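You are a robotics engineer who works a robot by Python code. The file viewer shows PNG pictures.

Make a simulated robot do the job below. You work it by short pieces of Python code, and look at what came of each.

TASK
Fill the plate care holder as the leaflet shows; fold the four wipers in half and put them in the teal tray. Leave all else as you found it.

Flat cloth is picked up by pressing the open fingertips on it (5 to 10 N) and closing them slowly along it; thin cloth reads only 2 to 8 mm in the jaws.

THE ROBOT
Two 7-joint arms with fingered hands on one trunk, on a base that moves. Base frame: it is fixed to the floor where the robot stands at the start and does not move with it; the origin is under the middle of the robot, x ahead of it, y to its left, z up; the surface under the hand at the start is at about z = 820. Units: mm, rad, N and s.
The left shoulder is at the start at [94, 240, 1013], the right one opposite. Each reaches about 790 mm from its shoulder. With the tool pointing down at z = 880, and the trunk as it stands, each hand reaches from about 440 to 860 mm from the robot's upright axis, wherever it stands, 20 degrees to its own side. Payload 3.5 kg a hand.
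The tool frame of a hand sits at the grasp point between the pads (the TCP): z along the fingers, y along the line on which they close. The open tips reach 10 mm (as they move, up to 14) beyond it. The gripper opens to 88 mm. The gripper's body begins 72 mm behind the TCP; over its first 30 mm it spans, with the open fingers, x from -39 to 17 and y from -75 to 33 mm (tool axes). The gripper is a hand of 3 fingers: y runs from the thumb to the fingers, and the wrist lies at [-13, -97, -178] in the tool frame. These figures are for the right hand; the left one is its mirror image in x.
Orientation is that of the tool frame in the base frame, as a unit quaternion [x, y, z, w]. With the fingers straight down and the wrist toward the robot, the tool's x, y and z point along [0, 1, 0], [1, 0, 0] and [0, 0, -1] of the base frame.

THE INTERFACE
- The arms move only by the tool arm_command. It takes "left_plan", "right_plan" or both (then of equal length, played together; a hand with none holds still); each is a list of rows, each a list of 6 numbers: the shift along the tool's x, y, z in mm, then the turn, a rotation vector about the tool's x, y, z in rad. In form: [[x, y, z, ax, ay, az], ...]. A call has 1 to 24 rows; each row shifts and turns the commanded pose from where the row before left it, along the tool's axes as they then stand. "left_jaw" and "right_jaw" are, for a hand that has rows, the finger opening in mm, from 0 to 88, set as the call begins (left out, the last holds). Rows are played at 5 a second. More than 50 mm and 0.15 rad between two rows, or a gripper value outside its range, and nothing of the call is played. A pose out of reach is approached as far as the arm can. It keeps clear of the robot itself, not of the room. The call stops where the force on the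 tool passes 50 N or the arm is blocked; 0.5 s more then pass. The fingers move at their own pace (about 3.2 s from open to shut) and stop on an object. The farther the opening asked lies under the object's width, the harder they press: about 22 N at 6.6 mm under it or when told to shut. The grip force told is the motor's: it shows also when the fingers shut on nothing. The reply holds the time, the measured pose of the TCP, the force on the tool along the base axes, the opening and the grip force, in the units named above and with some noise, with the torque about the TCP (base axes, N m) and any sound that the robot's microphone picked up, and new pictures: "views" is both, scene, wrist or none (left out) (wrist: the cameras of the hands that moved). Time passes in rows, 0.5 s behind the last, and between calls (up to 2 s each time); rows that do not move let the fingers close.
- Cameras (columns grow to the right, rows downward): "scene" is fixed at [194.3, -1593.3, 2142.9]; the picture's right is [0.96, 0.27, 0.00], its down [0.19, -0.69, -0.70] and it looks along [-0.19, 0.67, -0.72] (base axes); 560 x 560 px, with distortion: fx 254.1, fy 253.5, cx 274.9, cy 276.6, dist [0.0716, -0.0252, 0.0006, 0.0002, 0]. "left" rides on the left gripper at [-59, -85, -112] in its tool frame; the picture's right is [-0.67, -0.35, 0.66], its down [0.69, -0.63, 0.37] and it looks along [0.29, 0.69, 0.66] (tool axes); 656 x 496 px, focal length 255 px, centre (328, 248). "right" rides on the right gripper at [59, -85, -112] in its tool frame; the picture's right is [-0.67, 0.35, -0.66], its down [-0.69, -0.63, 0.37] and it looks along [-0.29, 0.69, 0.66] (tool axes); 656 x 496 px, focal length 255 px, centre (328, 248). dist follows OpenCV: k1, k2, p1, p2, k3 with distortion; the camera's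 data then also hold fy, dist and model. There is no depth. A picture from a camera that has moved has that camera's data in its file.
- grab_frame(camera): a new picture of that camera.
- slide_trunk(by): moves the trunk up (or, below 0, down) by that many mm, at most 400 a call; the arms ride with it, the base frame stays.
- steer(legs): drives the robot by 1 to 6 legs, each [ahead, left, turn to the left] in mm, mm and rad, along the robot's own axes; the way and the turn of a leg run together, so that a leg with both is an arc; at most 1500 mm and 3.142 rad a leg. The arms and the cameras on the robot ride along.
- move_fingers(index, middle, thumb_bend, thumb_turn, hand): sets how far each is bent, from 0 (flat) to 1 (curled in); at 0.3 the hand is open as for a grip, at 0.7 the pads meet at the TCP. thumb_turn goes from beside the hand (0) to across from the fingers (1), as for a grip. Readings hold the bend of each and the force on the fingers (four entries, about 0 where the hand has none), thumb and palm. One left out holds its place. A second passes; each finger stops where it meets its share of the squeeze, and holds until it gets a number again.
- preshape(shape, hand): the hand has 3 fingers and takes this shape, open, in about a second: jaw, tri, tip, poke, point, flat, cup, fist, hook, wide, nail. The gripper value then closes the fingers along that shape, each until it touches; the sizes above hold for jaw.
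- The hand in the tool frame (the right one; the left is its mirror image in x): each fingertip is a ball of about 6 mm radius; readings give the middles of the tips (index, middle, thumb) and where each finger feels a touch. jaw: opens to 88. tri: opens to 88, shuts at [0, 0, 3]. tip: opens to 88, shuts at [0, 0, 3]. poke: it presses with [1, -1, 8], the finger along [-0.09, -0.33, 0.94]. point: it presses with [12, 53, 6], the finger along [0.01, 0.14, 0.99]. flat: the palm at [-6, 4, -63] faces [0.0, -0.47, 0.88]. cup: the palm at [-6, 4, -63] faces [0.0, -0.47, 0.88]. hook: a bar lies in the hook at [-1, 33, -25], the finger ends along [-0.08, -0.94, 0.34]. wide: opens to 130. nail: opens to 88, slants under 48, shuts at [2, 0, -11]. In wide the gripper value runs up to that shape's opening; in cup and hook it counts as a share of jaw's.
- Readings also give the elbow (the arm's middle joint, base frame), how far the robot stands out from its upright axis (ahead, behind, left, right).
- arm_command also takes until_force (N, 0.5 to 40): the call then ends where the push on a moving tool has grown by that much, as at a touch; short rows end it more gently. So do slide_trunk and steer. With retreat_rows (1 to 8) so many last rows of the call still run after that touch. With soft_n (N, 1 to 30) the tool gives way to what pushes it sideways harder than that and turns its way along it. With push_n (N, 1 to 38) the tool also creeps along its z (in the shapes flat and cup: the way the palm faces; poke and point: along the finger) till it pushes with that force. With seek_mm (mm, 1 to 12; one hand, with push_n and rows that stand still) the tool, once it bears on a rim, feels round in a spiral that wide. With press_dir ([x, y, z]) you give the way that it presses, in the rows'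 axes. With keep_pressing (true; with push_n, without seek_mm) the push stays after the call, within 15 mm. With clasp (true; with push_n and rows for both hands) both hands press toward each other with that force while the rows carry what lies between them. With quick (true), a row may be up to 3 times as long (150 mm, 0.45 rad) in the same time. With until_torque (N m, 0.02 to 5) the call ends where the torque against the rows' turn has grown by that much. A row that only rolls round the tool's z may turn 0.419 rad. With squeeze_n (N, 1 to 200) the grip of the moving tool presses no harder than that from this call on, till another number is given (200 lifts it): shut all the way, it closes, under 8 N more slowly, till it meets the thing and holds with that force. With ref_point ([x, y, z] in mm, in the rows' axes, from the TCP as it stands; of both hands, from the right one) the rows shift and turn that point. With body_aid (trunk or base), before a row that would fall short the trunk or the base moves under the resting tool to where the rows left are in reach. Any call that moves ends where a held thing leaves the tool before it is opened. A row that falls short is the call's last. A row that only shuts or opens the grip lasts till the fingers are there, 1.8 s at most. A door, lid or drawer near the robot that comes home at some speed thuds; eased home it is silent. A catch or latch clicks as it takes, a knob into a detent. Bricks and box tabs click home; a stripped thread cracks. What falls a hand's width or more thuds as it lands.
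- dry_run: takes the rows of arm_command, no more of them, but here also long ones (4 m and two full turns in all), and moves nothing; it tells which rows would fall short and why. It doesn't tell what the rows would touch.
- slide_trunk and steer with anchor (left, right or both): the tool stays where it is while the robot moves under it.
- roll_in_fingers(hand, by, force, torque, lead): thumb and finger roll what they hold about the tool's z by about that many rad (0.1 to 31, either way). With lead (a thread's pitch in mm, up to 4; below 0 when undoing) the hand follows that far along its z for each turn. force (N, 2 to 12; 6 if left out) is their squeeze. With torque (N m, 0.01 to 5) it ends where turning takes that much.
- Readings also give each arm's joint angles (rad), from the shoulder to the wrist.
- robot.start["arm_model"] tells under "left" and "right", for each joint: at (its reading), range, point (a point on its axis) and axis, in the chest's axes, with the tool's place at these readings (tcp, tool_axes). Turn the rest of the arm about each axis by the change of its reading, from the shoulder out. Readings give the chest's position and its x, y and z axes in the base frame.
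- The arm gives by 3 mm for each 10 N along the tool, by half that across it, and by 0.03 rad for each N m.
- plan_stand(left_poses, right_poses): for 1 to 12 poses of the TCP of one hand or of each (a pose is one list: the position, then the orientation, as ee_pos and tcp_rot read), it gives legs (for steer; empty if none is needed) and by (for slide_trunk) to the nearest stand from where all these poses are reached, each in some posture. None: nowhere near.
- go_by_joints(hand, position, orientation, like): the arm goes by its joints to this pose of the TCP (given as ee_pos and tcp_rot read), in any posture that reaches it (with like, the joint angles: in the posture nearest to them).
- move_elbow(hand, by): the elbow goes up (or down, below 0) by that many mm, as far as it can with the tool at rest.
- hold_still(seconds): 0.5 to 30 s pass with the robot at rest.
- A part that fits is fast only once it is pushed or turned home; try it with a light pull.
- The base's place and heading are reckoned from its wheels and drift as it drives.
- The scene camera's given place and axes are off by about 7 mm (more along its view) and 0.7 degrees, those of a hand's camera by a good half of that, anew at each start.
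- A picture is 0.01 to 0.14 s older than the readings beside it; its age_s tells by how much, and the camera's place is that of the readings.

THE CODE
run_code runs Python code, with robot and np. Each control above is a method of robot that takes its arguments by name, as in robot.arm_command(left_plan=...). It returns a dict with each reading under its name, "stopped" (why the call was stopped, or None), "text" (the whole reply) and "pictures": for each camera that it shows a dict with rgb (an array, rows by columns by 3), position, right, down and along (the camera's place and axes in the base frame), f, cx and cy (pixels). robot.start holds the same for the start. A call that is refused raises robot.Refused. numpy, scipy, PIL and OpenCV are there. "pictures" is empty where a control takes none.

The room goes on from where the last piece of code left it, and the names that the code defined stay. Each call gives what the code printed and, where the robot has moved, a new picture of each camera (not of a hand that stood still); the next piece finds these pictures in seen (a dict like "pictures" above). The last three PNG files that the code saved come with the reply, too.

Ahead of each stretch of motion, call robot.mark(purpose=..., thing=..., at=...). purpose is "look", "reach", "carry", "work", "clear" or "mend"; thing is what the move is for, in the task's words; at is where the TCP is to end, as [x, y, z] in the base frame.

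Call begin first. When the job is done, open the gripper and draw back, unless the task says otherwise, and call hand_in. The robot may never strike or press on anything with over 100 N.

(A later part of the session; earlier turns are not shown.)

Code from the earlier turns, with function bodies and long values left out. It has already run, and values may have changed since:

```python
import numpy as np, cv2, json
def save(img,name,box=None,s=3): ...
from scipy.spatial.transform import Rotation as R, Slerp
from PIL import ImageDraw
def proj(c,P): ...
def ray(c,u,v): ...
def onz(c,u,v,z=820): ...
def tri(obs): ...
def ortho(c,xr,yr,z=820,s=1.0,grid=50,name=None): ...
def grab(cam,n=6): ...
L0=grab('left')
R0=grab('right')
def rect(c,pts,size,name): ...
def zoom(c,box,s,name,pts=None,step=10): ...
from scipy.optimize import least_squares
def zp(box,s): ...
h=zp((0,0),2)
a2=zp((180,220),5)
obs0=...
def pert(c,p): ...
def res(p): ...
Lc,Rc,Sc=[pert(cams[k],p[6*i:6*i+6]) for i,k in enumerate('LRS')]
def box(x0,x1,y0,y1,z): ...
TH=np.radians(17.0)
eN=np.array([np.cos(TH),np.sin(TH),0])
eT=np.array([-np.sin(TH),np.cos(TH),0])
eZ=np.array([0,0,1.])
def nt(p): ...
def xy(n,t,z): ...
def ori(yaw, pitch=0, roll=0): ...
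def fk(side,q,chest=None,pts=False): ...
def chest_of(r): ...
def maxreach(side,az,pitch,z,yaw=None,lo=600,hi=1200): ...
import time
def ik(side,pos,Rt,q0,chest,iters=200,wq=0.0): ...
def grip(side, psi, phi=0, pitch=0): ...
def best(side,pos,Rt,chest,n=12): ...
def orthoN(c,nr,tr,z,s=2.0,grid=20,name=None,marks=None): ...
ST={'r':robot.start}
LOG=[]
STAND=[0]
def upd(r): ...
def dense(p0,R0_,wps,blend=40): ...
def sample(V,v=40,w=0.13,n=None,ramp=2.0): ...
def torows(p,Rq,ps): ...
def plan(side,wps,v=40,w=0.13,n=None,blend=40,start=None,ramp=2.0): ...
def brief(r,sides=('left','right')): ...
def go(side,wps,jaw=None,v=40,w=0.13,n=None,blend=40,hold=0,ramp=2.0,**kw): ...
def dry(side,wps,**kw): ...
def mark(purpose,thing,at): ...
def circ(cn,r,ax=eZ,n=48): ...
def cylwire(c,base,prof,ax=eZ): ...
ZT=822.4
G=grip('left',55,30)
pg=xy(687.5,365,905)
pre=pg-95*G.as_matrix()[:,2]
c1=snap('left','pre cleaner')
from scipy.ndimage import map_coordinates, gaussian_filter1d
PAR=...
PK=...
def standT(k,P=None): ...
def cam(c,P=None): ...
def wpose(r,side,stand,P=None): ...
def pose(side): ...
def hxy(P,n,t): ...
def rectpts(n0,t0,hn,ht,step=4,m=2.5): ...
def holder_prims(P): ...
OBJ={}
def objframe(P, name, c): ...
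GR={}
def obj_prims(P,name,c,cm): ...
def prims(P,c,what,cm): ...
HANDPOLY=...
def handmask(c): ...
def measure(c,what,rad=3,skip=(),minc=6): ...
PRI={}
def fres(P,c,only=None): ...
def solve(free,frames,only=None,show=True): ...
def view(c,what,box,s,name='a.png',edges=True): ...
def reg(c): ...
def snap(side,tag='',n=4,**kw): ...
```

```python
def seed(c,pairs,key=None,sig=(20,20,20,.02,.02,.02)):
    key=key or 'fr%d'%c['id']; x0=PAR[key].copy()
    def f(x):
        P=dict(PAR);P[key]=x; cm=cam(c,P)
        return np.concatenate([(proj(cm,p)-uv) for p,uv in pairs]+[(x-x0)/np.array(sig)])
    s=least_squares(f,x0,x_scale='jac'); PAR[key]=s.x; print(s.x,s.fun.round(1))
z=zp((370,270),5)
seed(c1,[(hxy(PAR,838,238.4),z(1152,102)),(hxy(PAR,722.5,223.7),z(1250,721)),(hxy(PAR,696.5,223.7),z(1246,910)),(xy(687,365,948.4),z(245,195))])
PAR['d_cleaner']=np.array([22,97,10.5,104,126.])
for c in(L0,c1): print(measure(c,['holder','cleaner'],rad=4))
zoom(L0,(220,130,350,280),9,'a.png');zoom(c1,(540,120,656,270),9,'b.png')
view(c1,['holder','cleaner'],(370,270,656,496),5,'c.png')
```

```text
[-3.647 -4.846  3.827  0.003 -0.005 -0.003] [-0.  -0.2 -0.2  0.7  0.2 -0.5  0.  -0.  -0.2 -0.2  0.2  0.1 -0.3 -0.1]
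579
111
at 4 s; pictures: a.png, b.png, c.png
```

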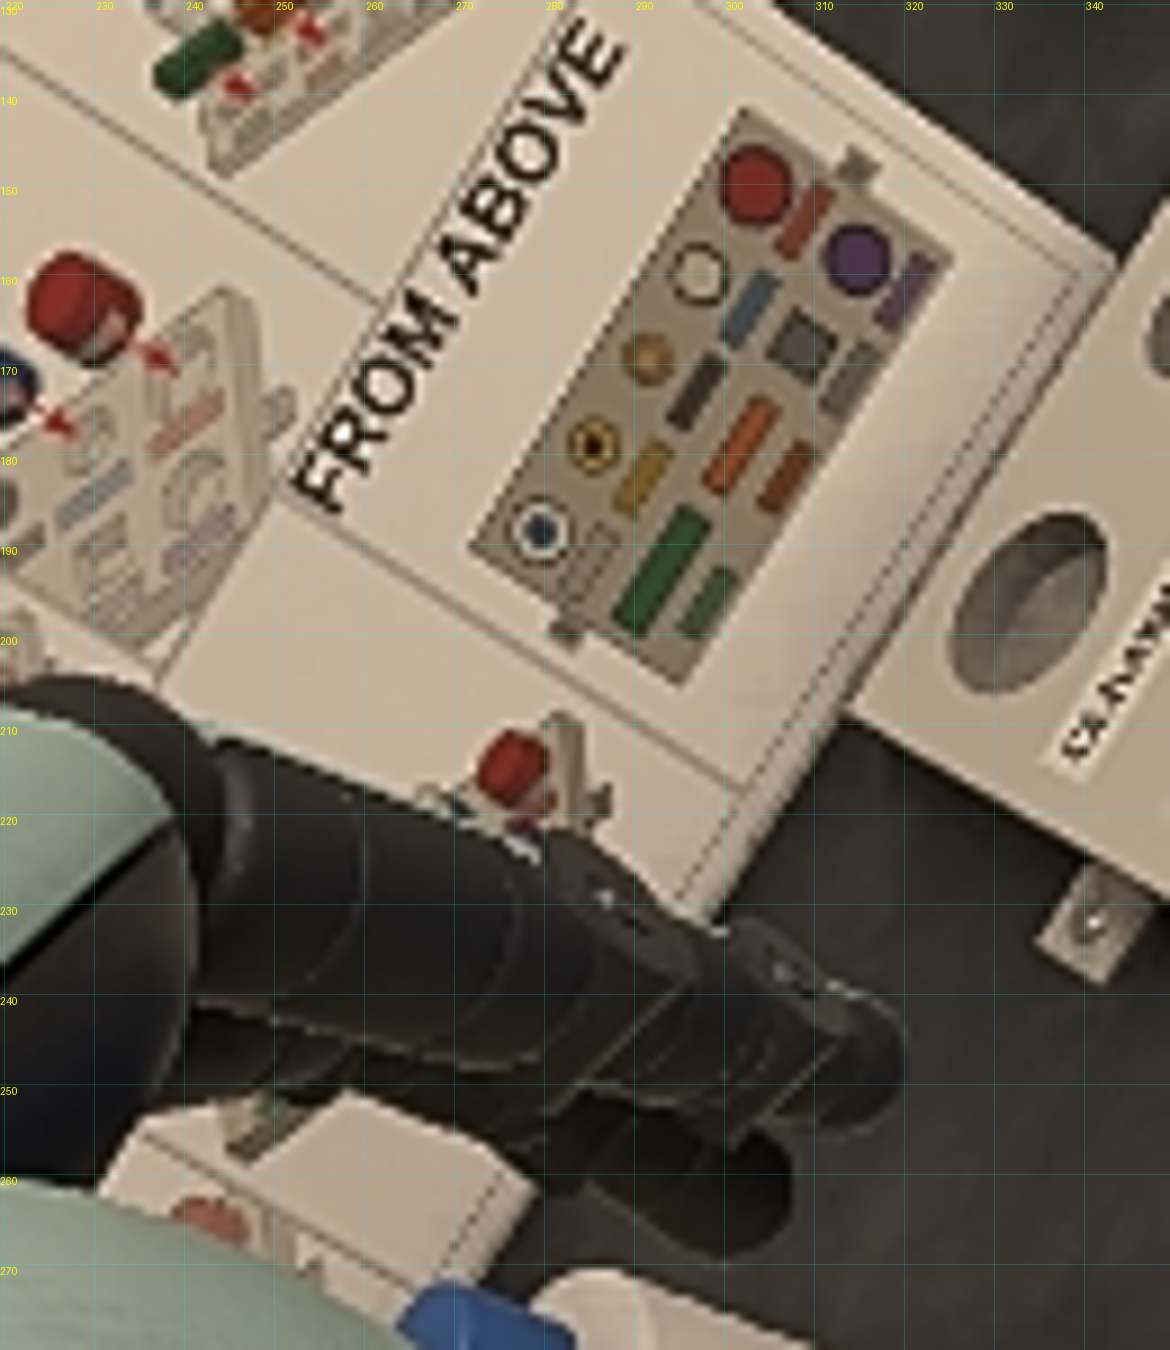

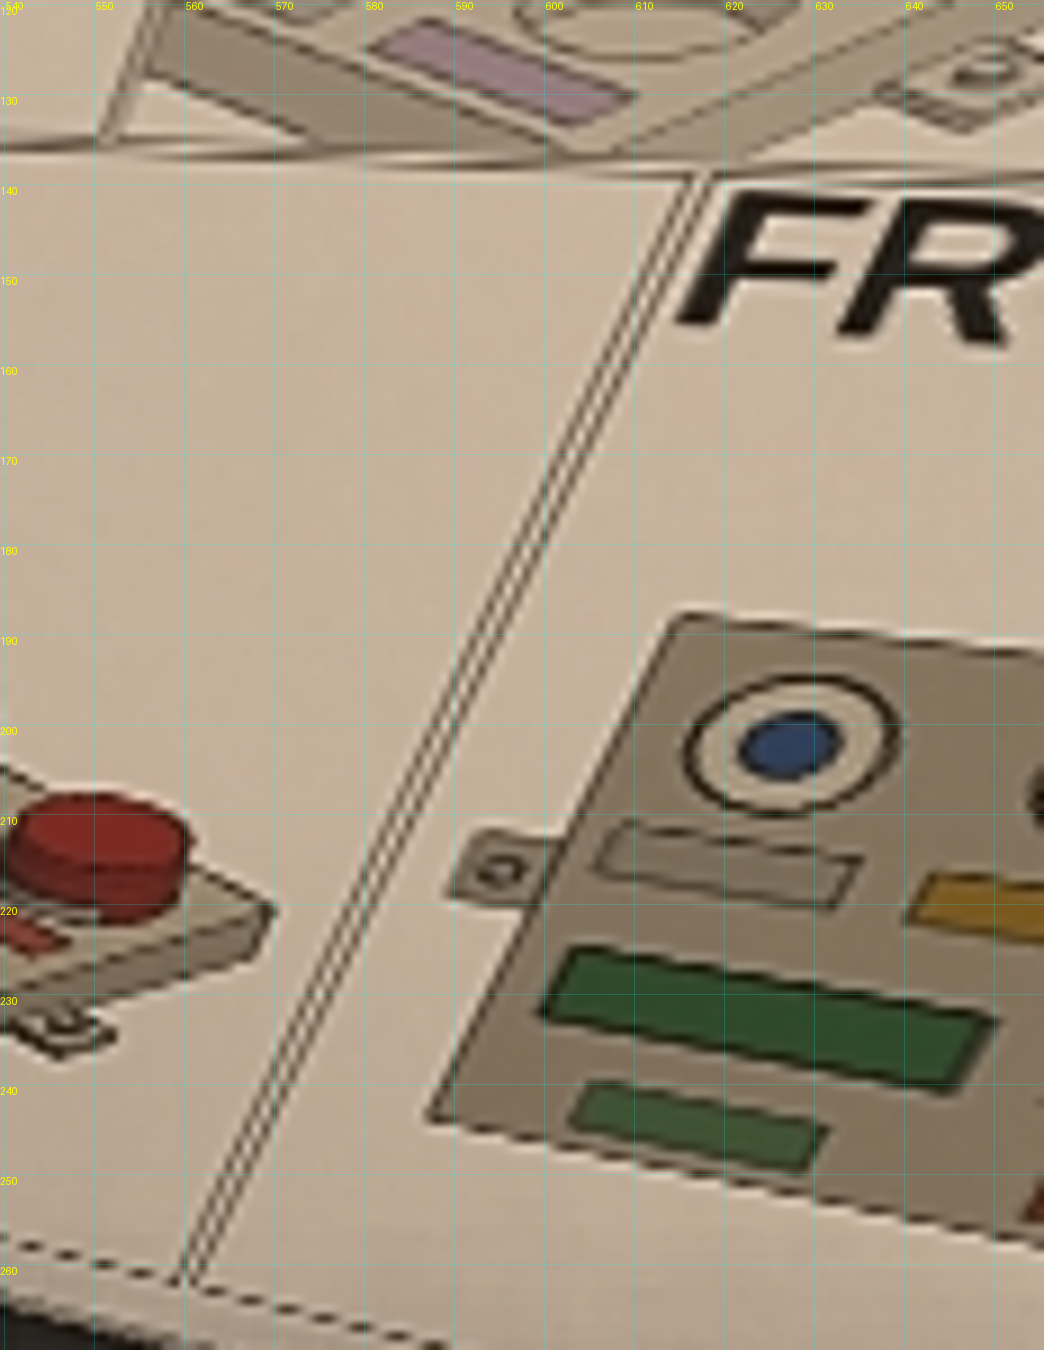

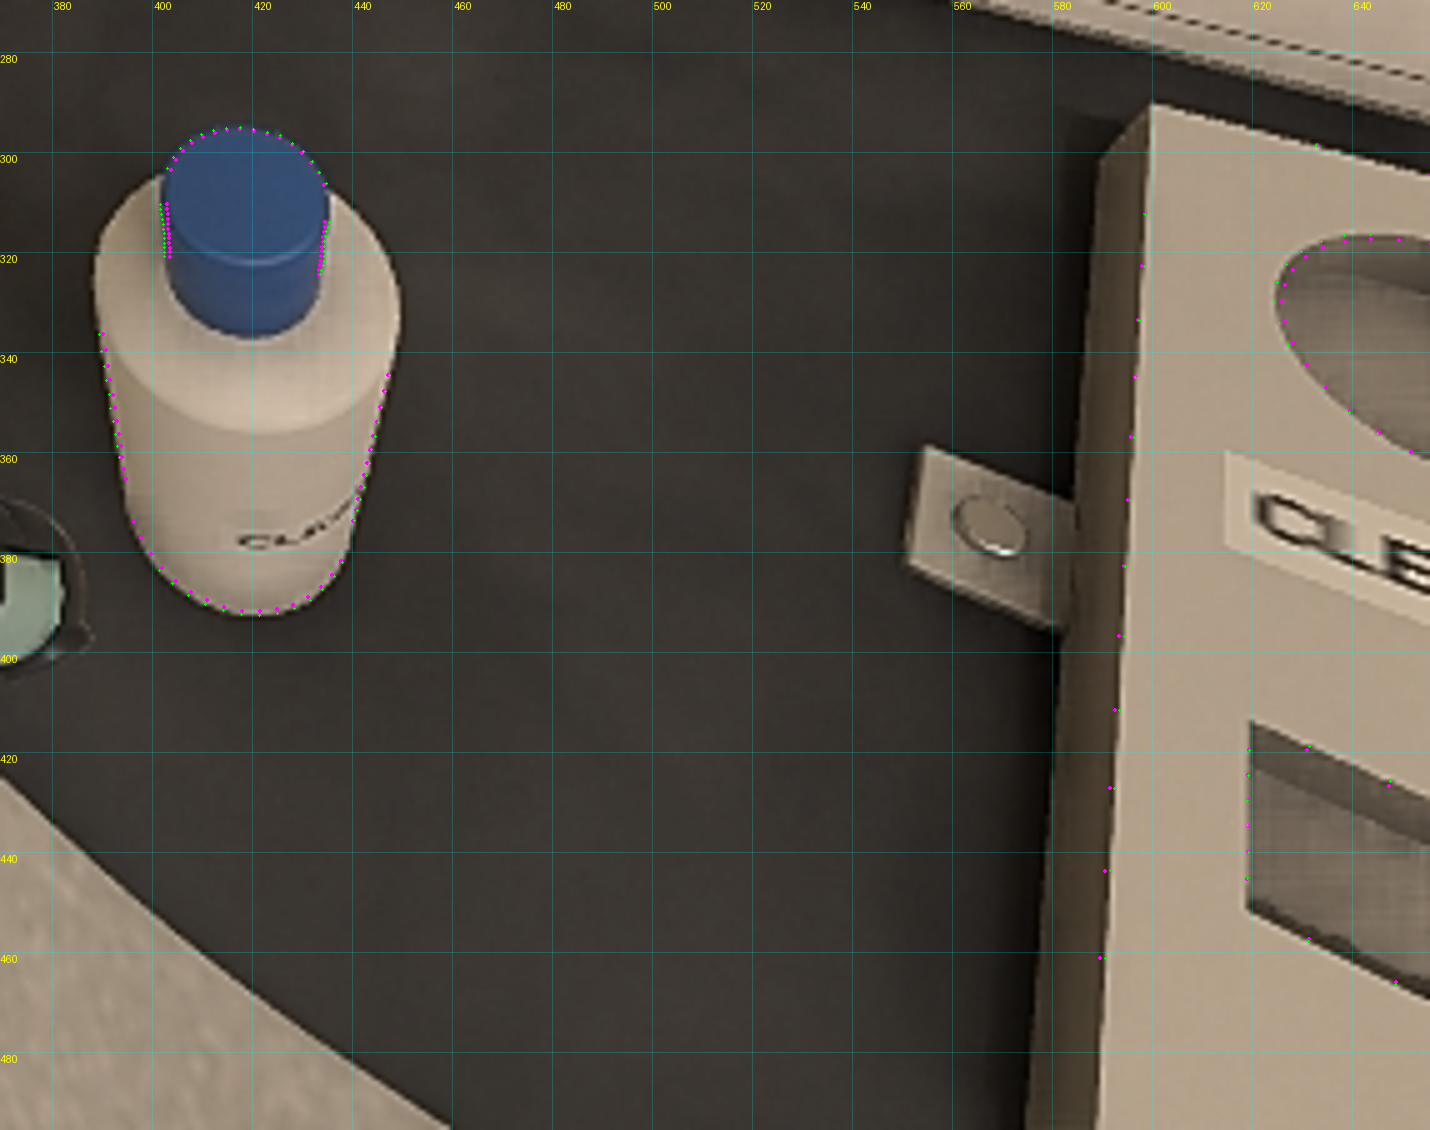

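```python
za=zp((220,130),9);zb=zp((540,120),9);zc=zp((370,270),5)
def addpt(name,lst):
    for c,uv in lst: c.setdefault('pts',{})[name]=np.array(uv)
    PAR['p_'+name]=tri([(cam(c),*c['pts'][name]) for c in LOG if name in c.get('pts',{})])[0]
addpt('lfblue',[(L0,za(540,532)),(c1,zb(791,745))])
addpt('lftl',[(L0,za(466,546)),(c1,zb(675,613))])
addpt('lfbl',[(L0,za(681,688)),(c1,zb(426,1118))])
addpt('lfx',[(L0,za(742,792)),(c1,zb(186,1285))])
addpt('tabf',[(L0,za(1035,943)),(c1,zc(924,445))])
addpt('tabn',[(L0,za(1102,984)),(c1,zc(906,562))])
addpt('oiltop',[(L0,a2(103,685)),(c1,h(580,406))])
for k in('blue_fr','pink_fl','g_nl','g_fl','g_fr','g_nr'): addpt(k,[(L0,obs0[k]['L']),(R0,obs0[k]['R'])])
def setd(name,d,sig):
    PAR['d_'+name]=np.array(d,float); PRI['d_'+name]=(np.array(d,float),np.array(sig,float))
setd('cleaner',[22,97,10.5,104,126.],[3,.1,3,.1,5])
HK=['zh','rows','lab','hold']+['pk_'+k for k in PK]
def allfree(frames): return ['he_left','he_right']+HK+[k for k in PAR if k[:2]=='p_']+['fr%d'%c['id'] for c in frames]
t0=time.time()
solve(allfree(LOG)+['o_cleaner','d_cleaner','zt'],LOG); print(time.time()-t0)
print([PAR['fr%d'%i] for i in range(3)])
```

```text
he_left [ 1.591 -5.242  5.35   0.008  0.002  0.005] +- [1.105 1.306 1.827 0.002 0.002 0.002]
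he_right [ 0.426  2.344 -2.11   0.006 -0.001 -0.002] +- [2.163 1.701 1.924 0.003 0.003 0.003]
zh [844.733] +- [2.233]
rows [798.218 708.12  756.706 667.464  -0.005] +- [2.426 2.01  2.233 1.855 0.003]
lab [ 8.165 28.765] +- [0.124 0.168]
hold [ 650.824  835.945 -149.366  231.618] +- [1.797 2.643 2.892 1.277]
pk_cleaner [191.608  22.733] +- [1.406 0.196]
pk_oil [116.5    17.437] +- [1.681 0.161]
pk_brush [41.405 15.308] +- [1.991 0.166]
pk_blue [-30.625  20.398] +- [2.32  0.193]
pk_wax [-106.733   27.466] +- [2.695 0.23 ]
pk_puck [-106.638   25.045] +- [2.642 0.194]
pk_coarse [166.565  13.307  50.87 ] +- [1.49  0.168 0.285]
pk_fine [56.469  9.545 38.241] +- [1.907 0.19  0.251]
pk_lap [-30.582  19.694  19.643] +- [2.283 0.226 0.217]
p_lfblue [799.569 488.833 899.339] +- [4.212 1.508 2.912]
p_lftl [801.772 503.341 909.905] +- [4.624 1.541 3.019]
p_lfbl [774.272 495.13  856.913] +- [3.875 1.453 3.2  ]
p_lfx [756.352 504.45  834.731] +- [3.693 1.433 3.369]
p_tabf [648.503 463.422 827.076] +- [2.333 1.167 2.849]
p_tabn [627.009 456.692 825.111] +- [2.151 1.136 2.779]
p_oiltop [580.659 777.213 920.273] +- [2.429 3.72  2.969]
p_blue_fr [582.909 163.255 823.581] +- [2.087 1.957 2.483]
p_pink_fl [600.397 127.938 823.892] +- [2.232 2.134 2.499]
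p_g_nl [889.535 286.02  859.528] +- [4.027 2.086 2.491]
p_g_fl [917.152 285.829 857.115] +- [4.401 2.174 2.562]
p_g_fr [909.061 186.745 856.166] +- [4.333 2.385 2.535]
p_g_nr [881.551 188.45  857.55 ] +- [4.405 2.35  2.552]
o_cleaner [687.279 358.163] +- [1.633 0.894]
d_cleaner [ 22.134  97.     10.906 104.    124.771] +- [0.192 0.1   0.121 0.1   1.058]
zt [824.517] +- [2.307]
px med [0.07, 0.08, 0.07]
6.502963066101074
[array([ 0.115, -0.05 ,  0.099,  0.   ,  0.001,  0.   ]), array([ 0.012,  0.065, -0.059,  0.001, -0.   , -0.   ]), array([-0.07 , -0.095,  0.049,  0.001, -0.   ,  0.   ])]
at 4 s; pictures: none, as the robot has not moved
```

```python
def tipwire(c):
    cm=cam(c); p,Rq=wpose(c['r'],c['side'],c['stand']); out=[]
    for tp in c['r'][c['side']+'_fingertips']:
        P=p+Rq.apply(tp); out+=[P,circ(P,6,P-cm['position'])]
    return out
def bright(cm,g=.55): d=dict(cm); d['rgb']=(255*(cm['rgb']/255.)**g).astype(np.uint8); return d
zoom(bright(cam(L0)),(270,220,410,435),6,'a.png',tipwire(L0),20)
zoom(bright(cam(R0)),(240,200,400,410),6,'b.png',tipwire(R0),20)
zoom(bright(cam(c1)),(270,220,410,435),6,'c.png',tipwire(c1),20)
print(c1['r']['left_fingertips'])
```

```text
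[[-5.2, 44.4, 3.7], [9.2, 43.4, 3.0], [-0.3, -44.0, 2.5]]
at 4 s; pictures: a.png, b.png, c.png
```

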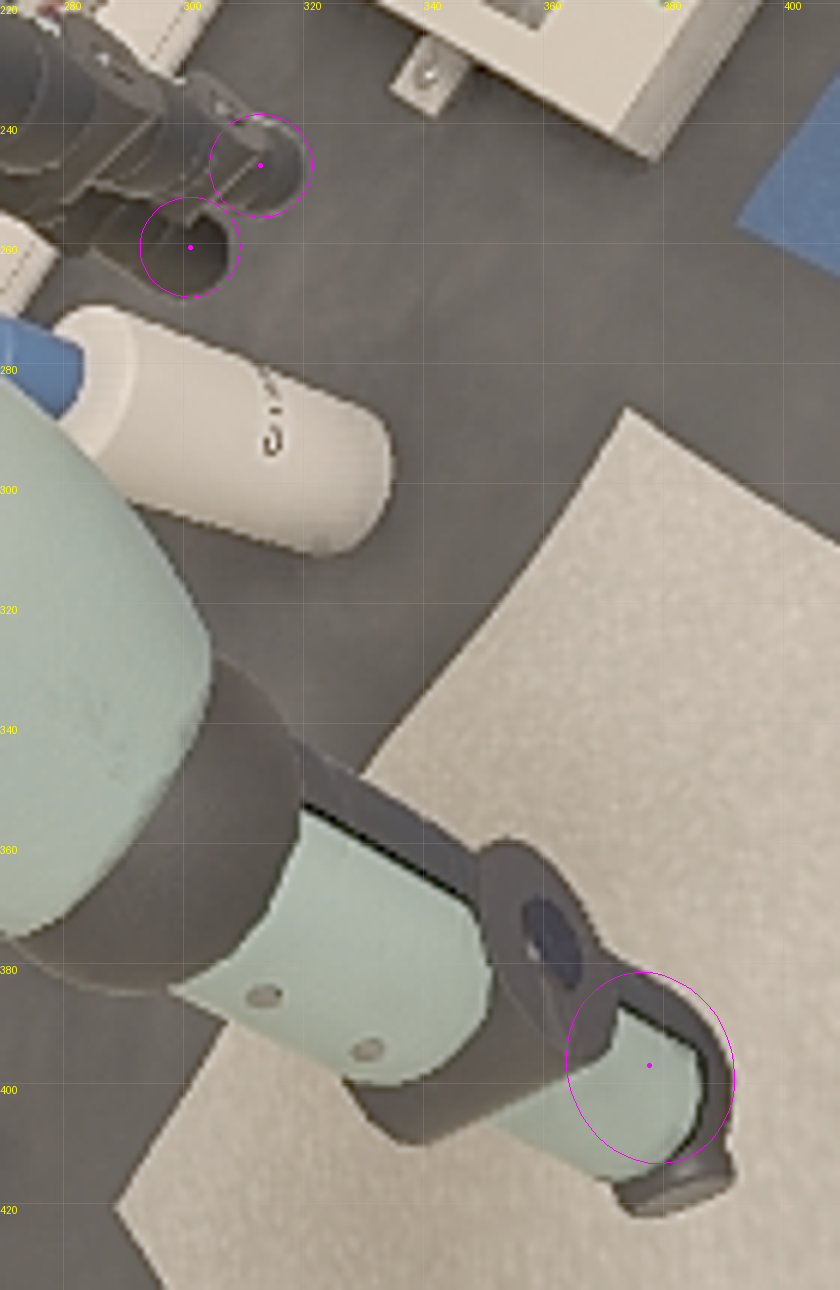

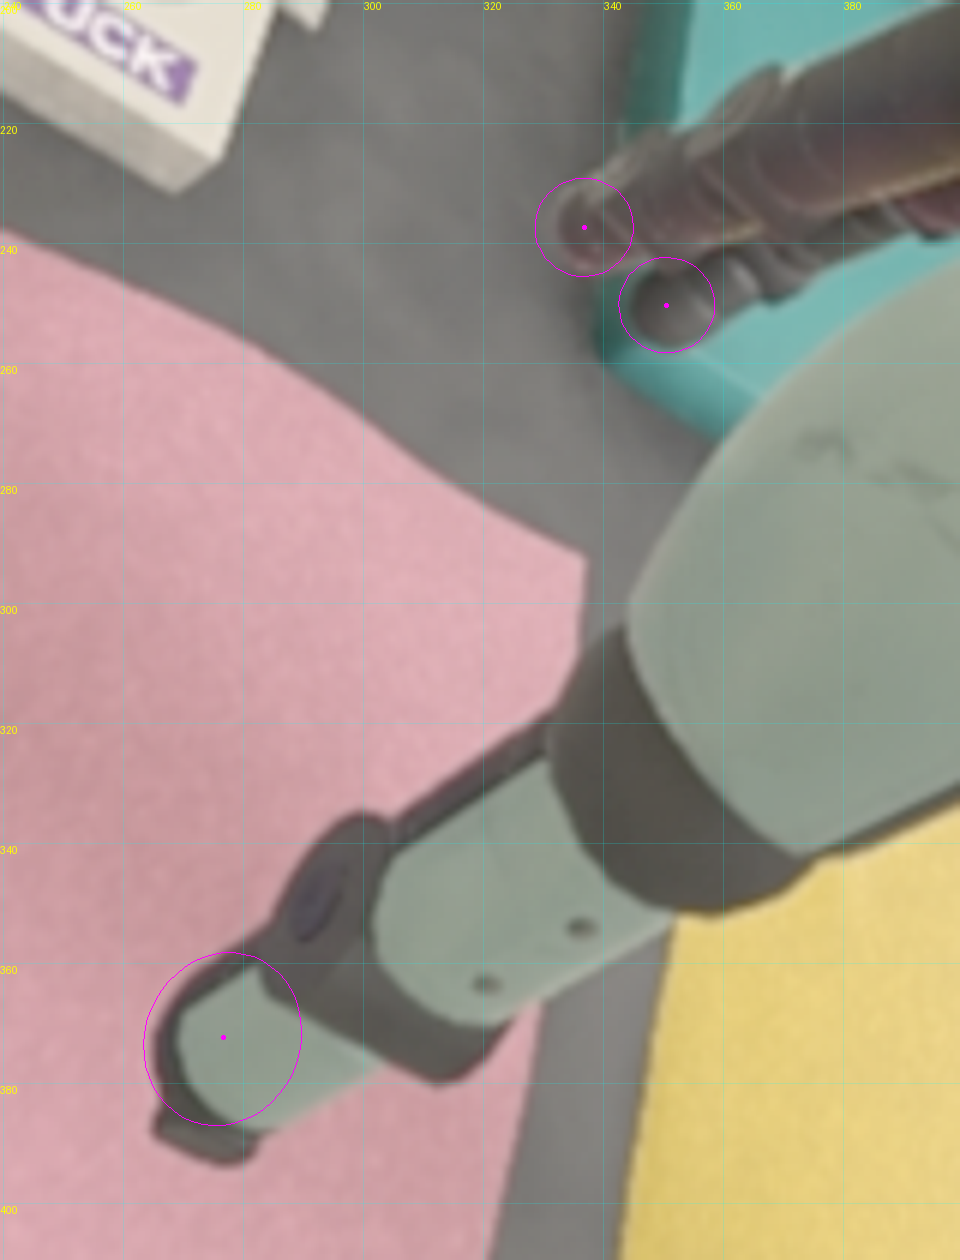

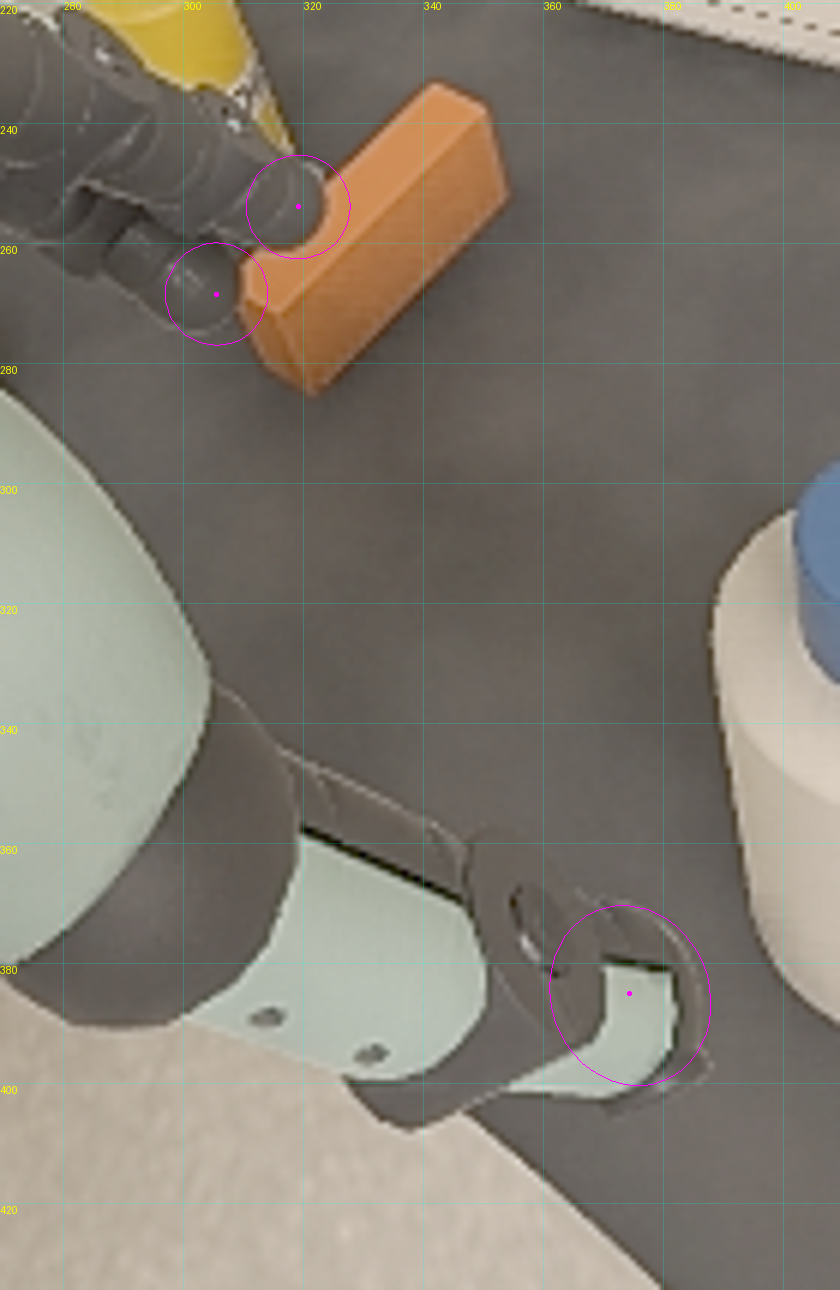

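```python
def gpose(side,G,pt): return np.asarray(pt)-G.apply([1.2 if side=='left' else -1.2,0,3])
def obase(name): p=PAR['o_'+name]; return xy(p[0],p[1],PAR['zt'][0])
def close(side,sq=12,n=2):
    r=upd(robot.arm_command(**{side+'_plan':[[0.]*6]*n,side+'_jaw':0},squeeze_n=sq)); brief(r,(side,)); print(r[side+'_fingertips']); return r
pg=gpose('left',G,obase('cleaner')+80*eZ)
mark('reach','cleaner bottle',pg)
r=go('left',[(pg,G)],jaw=62,v=25)
c2=snap('left','at cleaner')
print(nt(pg))
view(c2,['cleaner'],(230,200,500,440),4,'a.png')
```

```text
t 5.0 stopped: None
left nt [687.  358.3 907.5] F [1.1, -0.5, -0.9] w 62.9 g 0.0 ff [0.1, 0.1, 0.0, 0.0, 0.0, 0.0] elbow [ 290.  463. 1092.] q [-0.515, 1.841, 0.749, 1.791, 1.395, -1.199, 2.3]
{"left joints allow a turn about the tool's z of": [0.873, -1.396]}
[686.902 358.428 907.715]
at 5 s; pictures: scene, left, a.png
```

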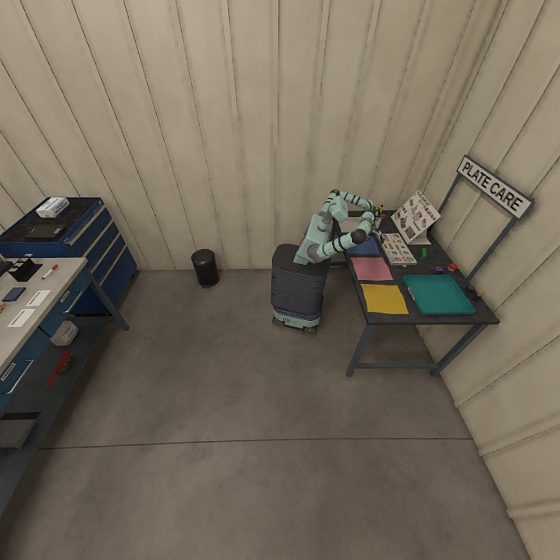

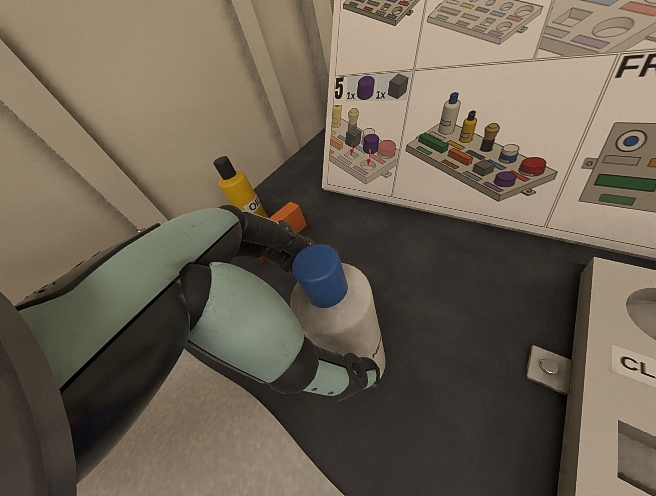

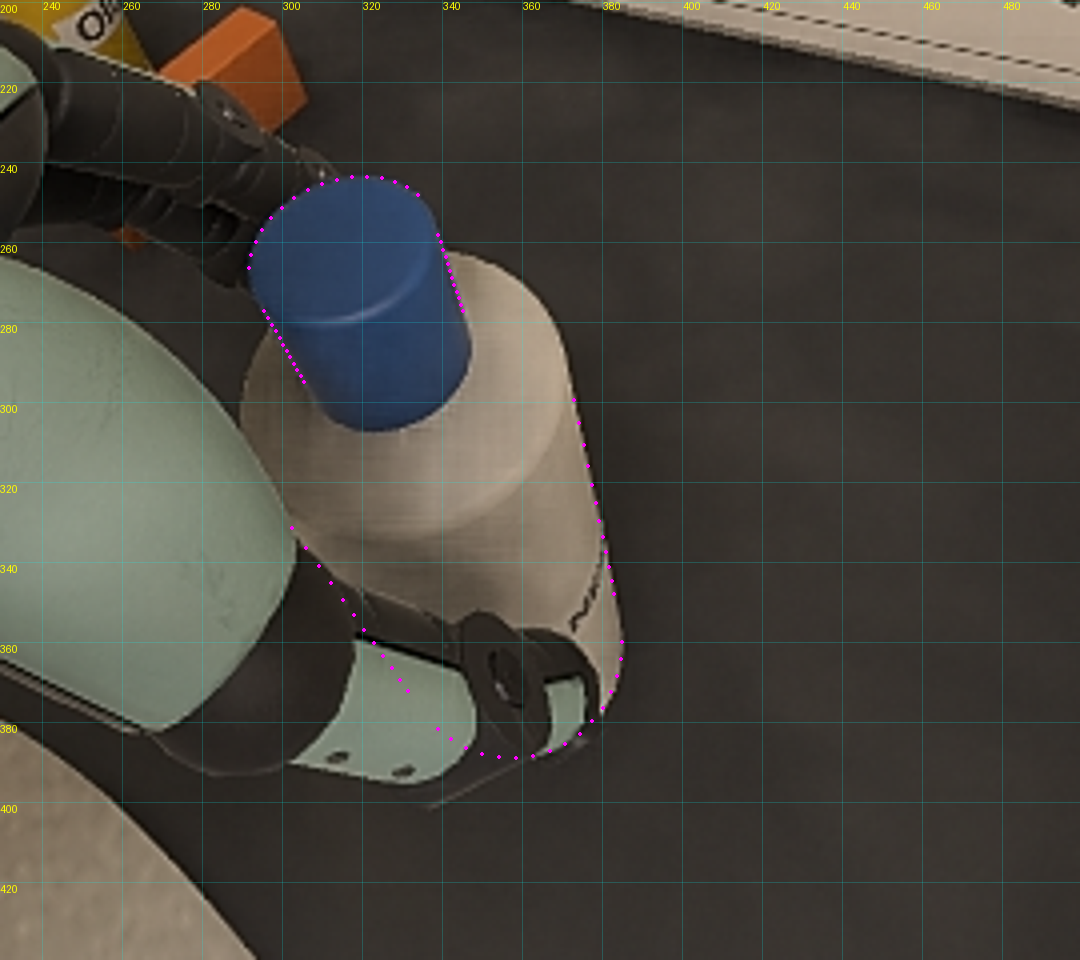

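```python
r=close('left',12)
c3=snap('left','closed cleaner')
view(c3,['cleaner'],(230,200,500,440),4,'a.png')
```

```text
t 7.1 stopped: None
left nt [687.  358.3 907.7] F [1.5, -0.6, -1.1] w 37.1 g 10.1 ff [5.8, 3.1, 0.0, 0.1, 8.6, 0.0] elbow [ 290.  463. 1092.] q [-0.515, 1.841, 0.75, 1.792, 1.395, -1.201, 2.299]
{'left_mean force': [1.22, -0.55, -0.97], 'left_touch': [[-4.3, 21.5, 3.0], [8.1, 20.0, 4.1], [-0.2, -21.7, 1.8]], 'right_mean force': [-0.07, 0.6, 0.05], "left joints allow a turn about the tool's z of": [0.873, -1.396]}
[[-4.6, 24.1, 3.3], [9.9, 23.6, 2.6], [-0.7, -26.5, 2.4]]
at 7 s; pictures: scene, left, a.png
```

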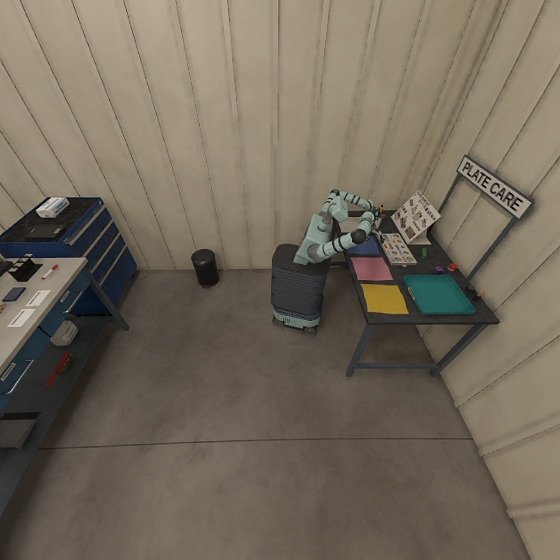

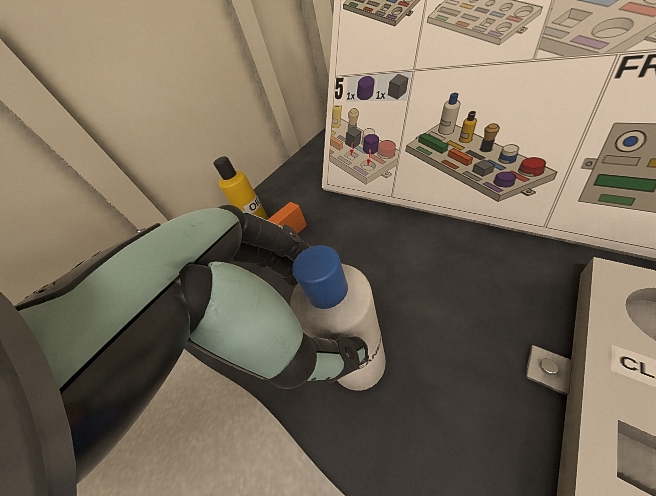

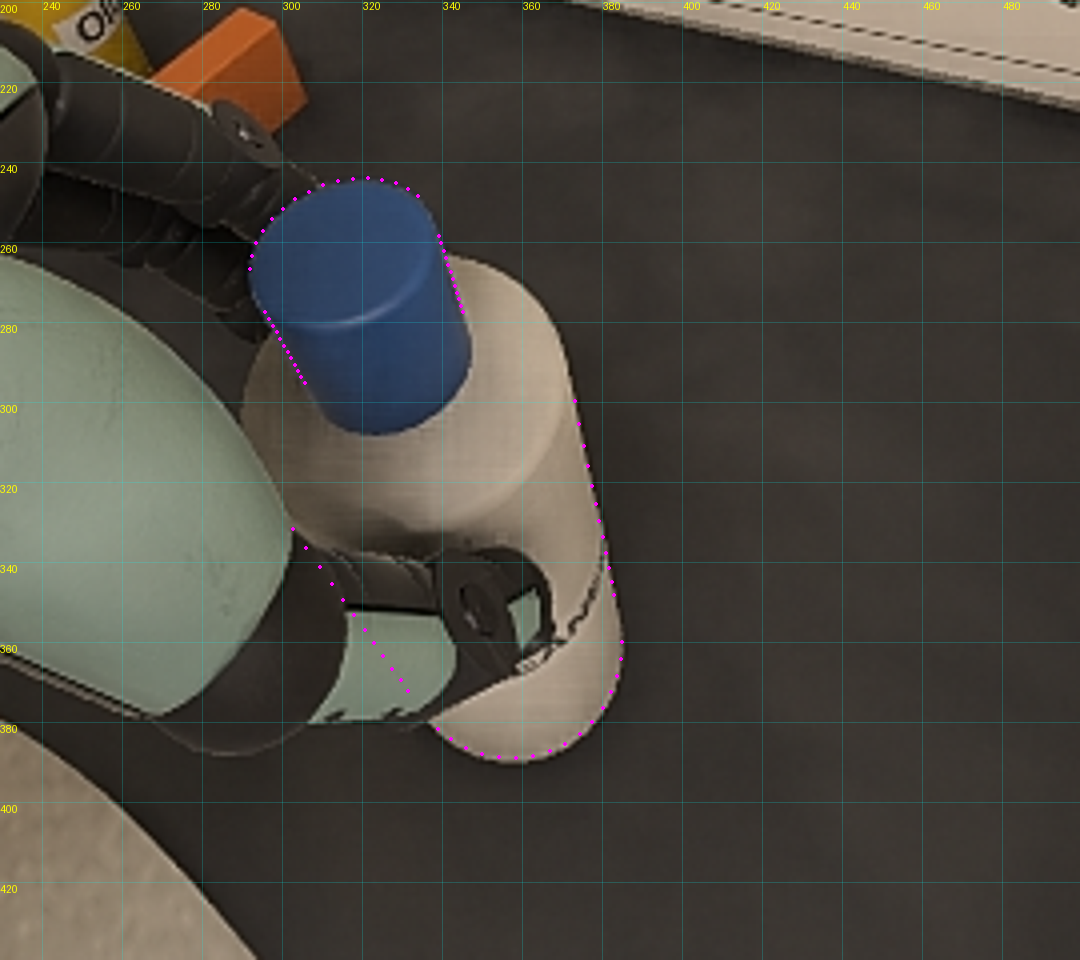

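```python
POLY_CLOSED=np.array([(0,290),(60,250),(150,218),(215,200),(250,205),(300,222),(310,240),(288,262),(296,285),(288,300),(300,328),(362,332),(371,352),(366,368),(338,384),(290,395),(190,350),(80,496),(0,496)],np.int32)
def attach(name,c,sig=(1.5,1.5,1.5,.05,.05,.05)):
    key=name+'@1'; base,Ro=objframe(PAR,name,{}); p,Rq=wpose(c['r'],c['side'],c['stand'])
    GR[key]=Rq.inv()*Ro; PAR['o_'+key]=np.r_[Rq.inv().apply(base-p),0,0,0]; PRI['o_'+key]=(PAR['o_'+key].copy(),np.array(sig)); return key
def pocket(name,z=None):
    p=hxy(PAR,PAR['rows'][PK[name][0]],PAR['pk_'+name][0]); return p if z is None else p+z*eZ
def inhand(key): p=PAR['o_'+key]; return p[:3],GR[key]*R.from_rotvec(p[3:6])
def toolfor(key,G,pt,level=True,yaw=None):
    b,Ro=inhand(key)
    if yaw is not None: G=R.from_euler('z',yaw)*Ro.inv()
    elif level:
        ax=(G*Ro).apply(eZ); G=R.from_rotvec(np.cross(ax,eZ))*G
    return pt-G.apply(b),G
def objnow(key,side='left'):
    p,Rq=pose(side); b,Ro=inhand(key); return p+Rq.apply(b),Rq*Ro
OBJ['cleaner']=[('side',0,0.,1),('near',0,0.,0),('side',2,3,4),('far',2,4,0),('near',2,3,0)]
setd('cleaner',[22,97,10.9,103,125.],[3,.1,3,5,5])
c2['handpoly']=np.array([(0,290),(60,250),(150,218),(215,200),(250,205),(300,222),(310,240),(288,262),(296,285),(288,300),(305,335),(378,355),(384,385),(338,405),(290,395),(190,350),(80,496),(0,496)],np.int32)
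for c in (c1,c2): print(measure(c,['holder','cleaner'],rad=4))
solve(allfree(LOG[:4])+['o_cleaner','d_cleaner','zt'],LOG[:4],show=False)
print(PAR['he_left'],PAR['zt'],PAR['zh'],PAR['o_cleaner'],PAR['d_cleaner'],nt(pocket('cleaner')),PAR['pk_cleaner'])
key=attach('cleaner',c3)
p0,G0=pose('left')
ph,Gh=toolfor(key,G,pocket('cleaner',10))
mark('carry','cleaner bottle',toolfor(key,G,pocket('cleaner',-18))[0])
r=go('left',[(p0+55*eZ,G,35),(ph+25*eZ,Gh,25),(ph,Gh)],v=30)
c4=snap('left','hover cleaner',state={'cleaner':key},handpoly=POLY_CLOSED)
view(c4,['cleaner','holder'],(230,200,656,496),3,'a.png')
```

```text
128
99
[ 1.548 -5.387  5.415  0.007  0.003  0.005] [824.693] [844.741] [687.114 357.989] [ 22.1    97.     10.871 103.279 125.139] [798.857 191.229 844.741] [191.498  22.729]
t 9.8 stopped: None
left nt [799.4 192.  938.2] F [0.6, -1.6, -2.1] w 35.9 g 11.9 ff [6.8, 3.9, 0.0, 0.1, 10.8, 0.0] elbow [ 409.  306. 1146.] q [-0.831, 2.545, 0.951, 1.264, 1.688, -1.121, 2.389]
{'left_touch': [[-5.0, 20.4, 3.5], [6.9, 20.1, 4.1], [0.1, -21.6, 1.8]], "left joints allow a turn about the tool's z of": [2.094, 0.0]}
at 10 s; pictures: scene, left, a.png
```

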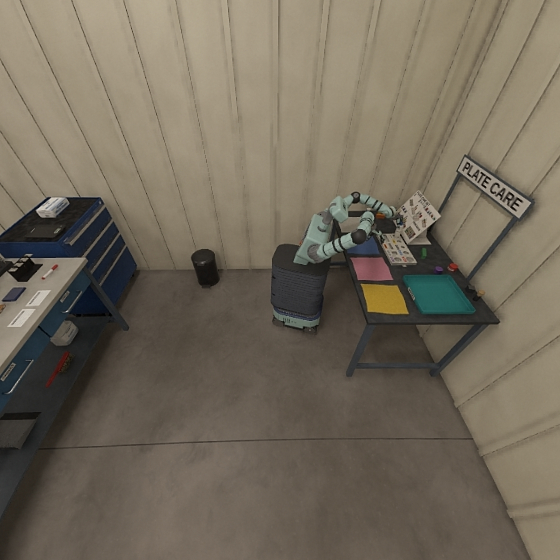

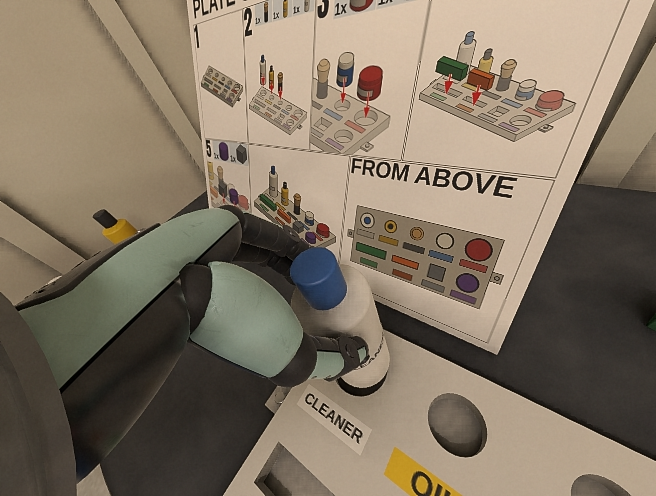

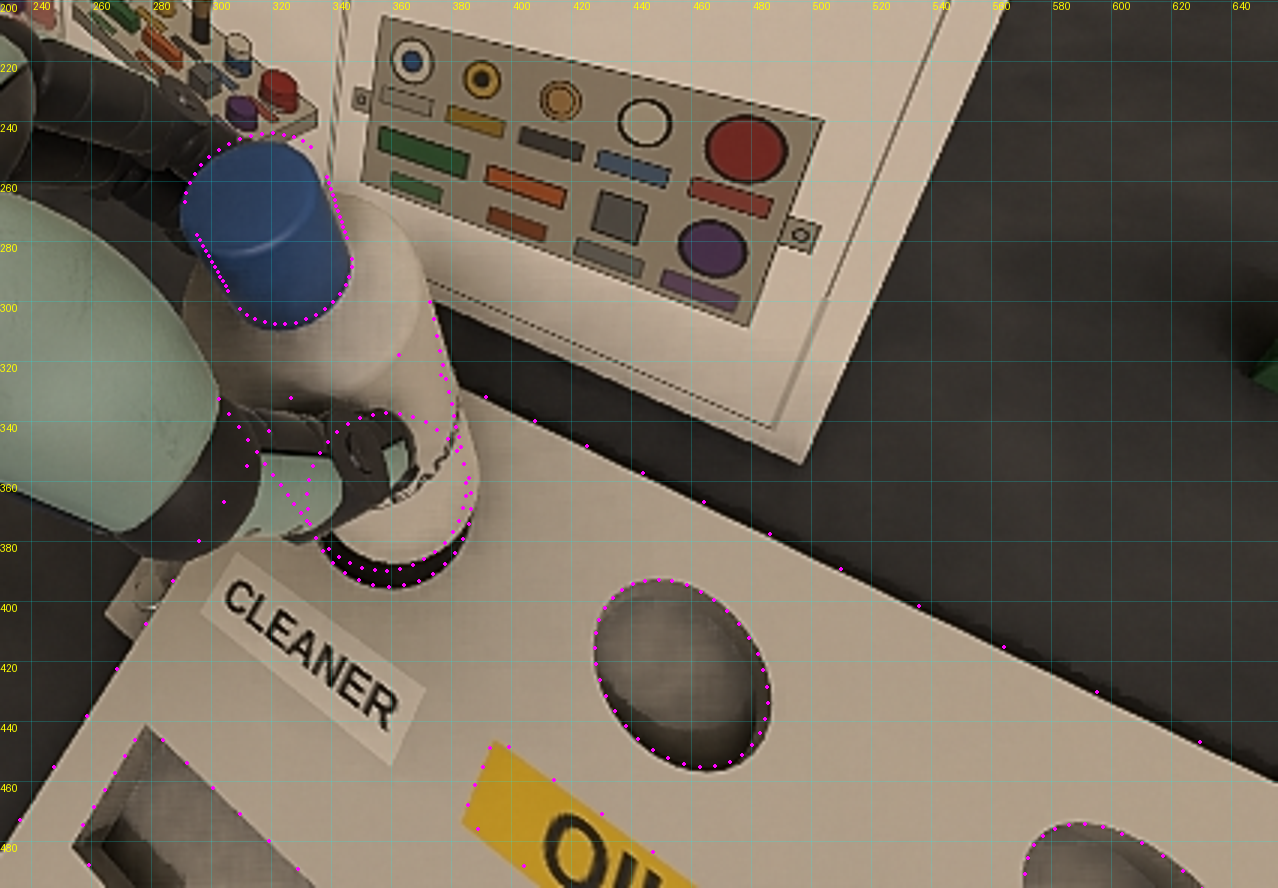

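```python
def objhull(c,name):
    cm=cam(c); base,Ro=objframe(PAR,name,c); d=PAR['d_'+name]; M=Ro.as_matrix()
    if OBJ[name]=='box': P=np.array([base+M@[a*d[0],b*d[1],h_*d[2]] for a in(1,-1) for b in(1,-1) for h_ in(0,1)])
    else:
        H=lambda h_:(d[h_] if isinstance(h_,int) else h_)
        P=np.vstack([circ(base+M[:,2]*H(hh),d[ri],M[:,2]) for kind,ri,h0,h1 in OBJ[name] if kind=='side' for hh in(h0,h1)])
    q=proj(cm,P); q=q[np.isfinite(q).all(1)]
    if len(q)<3: return None
    hull=cv2.convexHull(q.astype(np.float32))[:,0]; cn=hull.mean(0); dv=hull-cn
    return hull+2.5*dv/np.linalg.norm(dv,axis=1)[:,None]
PLACED=[]
def mhold(c,objs=(),rad=3):
    old=c.get('block',[]); c['block']=old+[x for x in [objhull(c,o) for o in objs] if x is not None]
    n=measure(c,['holder'],rad=rad); c['block']=old; return n
def report(key,name,side='left',c=None):
    b,Ro=objnow(key,side)
    if c is not None:   # pocket as this picture sees it, in the told frame of the arm
        P2=dict(PAR);P2['fr%d'%c['id']]=np.zeros(6); a_,b_=cam(c),cam(c,P2)
        Ma=np.array([a_[k] for k in('right','down','along')]).T; Mb=np.array([b_[k] for k in('right','down','along')]).T
        pk=b_['position']+Mb@Ma.T@(pocket(name)-a_['position'])
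        b=b_['position']+Mb@Ma.T@(b-a_['position']); PKS[name]=pk; PKS['b']=b
    else: pk=pocket(name)
    print('bottom-pocket (n,t,z)',nt(b-pk).round(2),'axis',nt(Ro.apply(eZ)),'yaw',np.degrees(np.arctan2(*nt(Ro.apply([1,0,0]))[1::-1])).round(2),'holder yaw',np.degrees(PAR['rows'][4]).round(2))
PKS={}
for it in range(2):
    print(measure(c4,['cleaner'],rad=4 if it==0 else 2),mhold(c4,['cleaner']))
    solve(['o_'+key,'fr%d'%c4['id']],[c4],show=False)
fr=[c for c in LOG if c.get('E')]
solve(allfree(fr)+['o_cleaner','d_cleaner','zt','o_'+key],fr)
report(key,'cleaner',c=c4); print(PAR['fr4'])
view(c4,['cleaner','holder'],(270,230,500,470),5,'a.png')
```

```text
78 96
78 94
he_left [ 0.715 -5.11   4.922  0.007  0.003  0.006] +- [0.714 0.906 1.264 0.002 0.002 0.002]
he_right [-0.117  2.132 -3.066  0.005 -0.001 -0.002] +- [1.595 1.199 1.342 0.002 0.002 0.002]
zh [845.582] +- [1.287]
rows [796.548 706.719 754.935 666.181  -0.006] +- [1.044 0.967 1.008 0.949 0.002]
lab [ 8.14  28.733] +- [0.105 0.104]
hold [ 649.594  833.619 -148.306  231.694] +- [0.947 1.101 1.367 0.699]
pk_cleaner [191.763  22.759] +- [0.74  0.108]
pk_oil [116.799  17.764] +- [0.827 0.076]
pk_brush [42.134 15.541] +- [0.958 0.128]
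pk_blue [-29.854  20.339] +- [1.098 0.163]
pk_wax [-105.761   27.38 ] +- [1.266 0.184]
pk_puck [-105.732   24.982] +- [1.235 0.152]
pk_coarse [166.866  13.37   50.773] +- [0.764 0.102 0.169]
pk_fine [57.001  9.513 38.15 ] +- [0.919 0.183 0.186]
pk_lap [-29.846  19.628  19.596] +- [1.075 0.201 0.197]
p_lfblue [797.996 488.274 899.933] +- [3.278 0.925 2.396]
p_lftl [800.417 502.761 910.359] +- [3.696 0.961 2.507]
p_lfbl [772.734 494.575 857.607] +- [2.939 0.903 2.637]
p_lfx [754.88  503.892 835.457] +- [2.771 0.909 2.778]
p_tabf [647.14  463.107 827.992] +- [1.435 0.753 2.146]
p_tabn [625.679 456.423 826.061] +- [1.275 0.744 2.054]
p_oiltop [579.998 776.386 920.852] +- [1.895 3.363 2.496]
p_blue_fr [581.475 163.673 824.593] +- [1.19  1.09  1.613]
p_pink_fl [598.869 128.428 824.923] +- [1.29  1.189 1.636]
p_g_nl [887.374 285.918 860.169] +- [2.505 1.326 1.736]
p_g_fl [914.924 285.711 857.735] +- [2.828 1.395 1.809]
p_g_fr [906.718 186.879 856.839] +- [2.752 1.395 1.777]
p_g_nr [879.44  188.628 858.206] +- [3.038 1.399 1.816]
o_cleaner [686.18  358.124] +- [0.774 0.586]
d_cleaner [ 22.082  97.     10.85  103.024 124.863] +- [0.113 0.1   0.065 0.652 0.644]
zt [825.514] +- [1.237]
o_cleaner@1 [38.755  0.117 73.105 -0.018 -0.038  0.   ] +- [0.795 0.826 1.191 0.003 0.003 0.05 ]
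px med [0.09, 0.1, 0.07, 0.11, 0.11]
bottom-pocket (n,t,z) [ 4.13 -1.46  9.93] axis [-0.037  0.02   0.999] yaw 0.1 holder yaw -0.36
[0. 0. 0. 0. 0. 0.]
at 10 s; pictures: a.png
```

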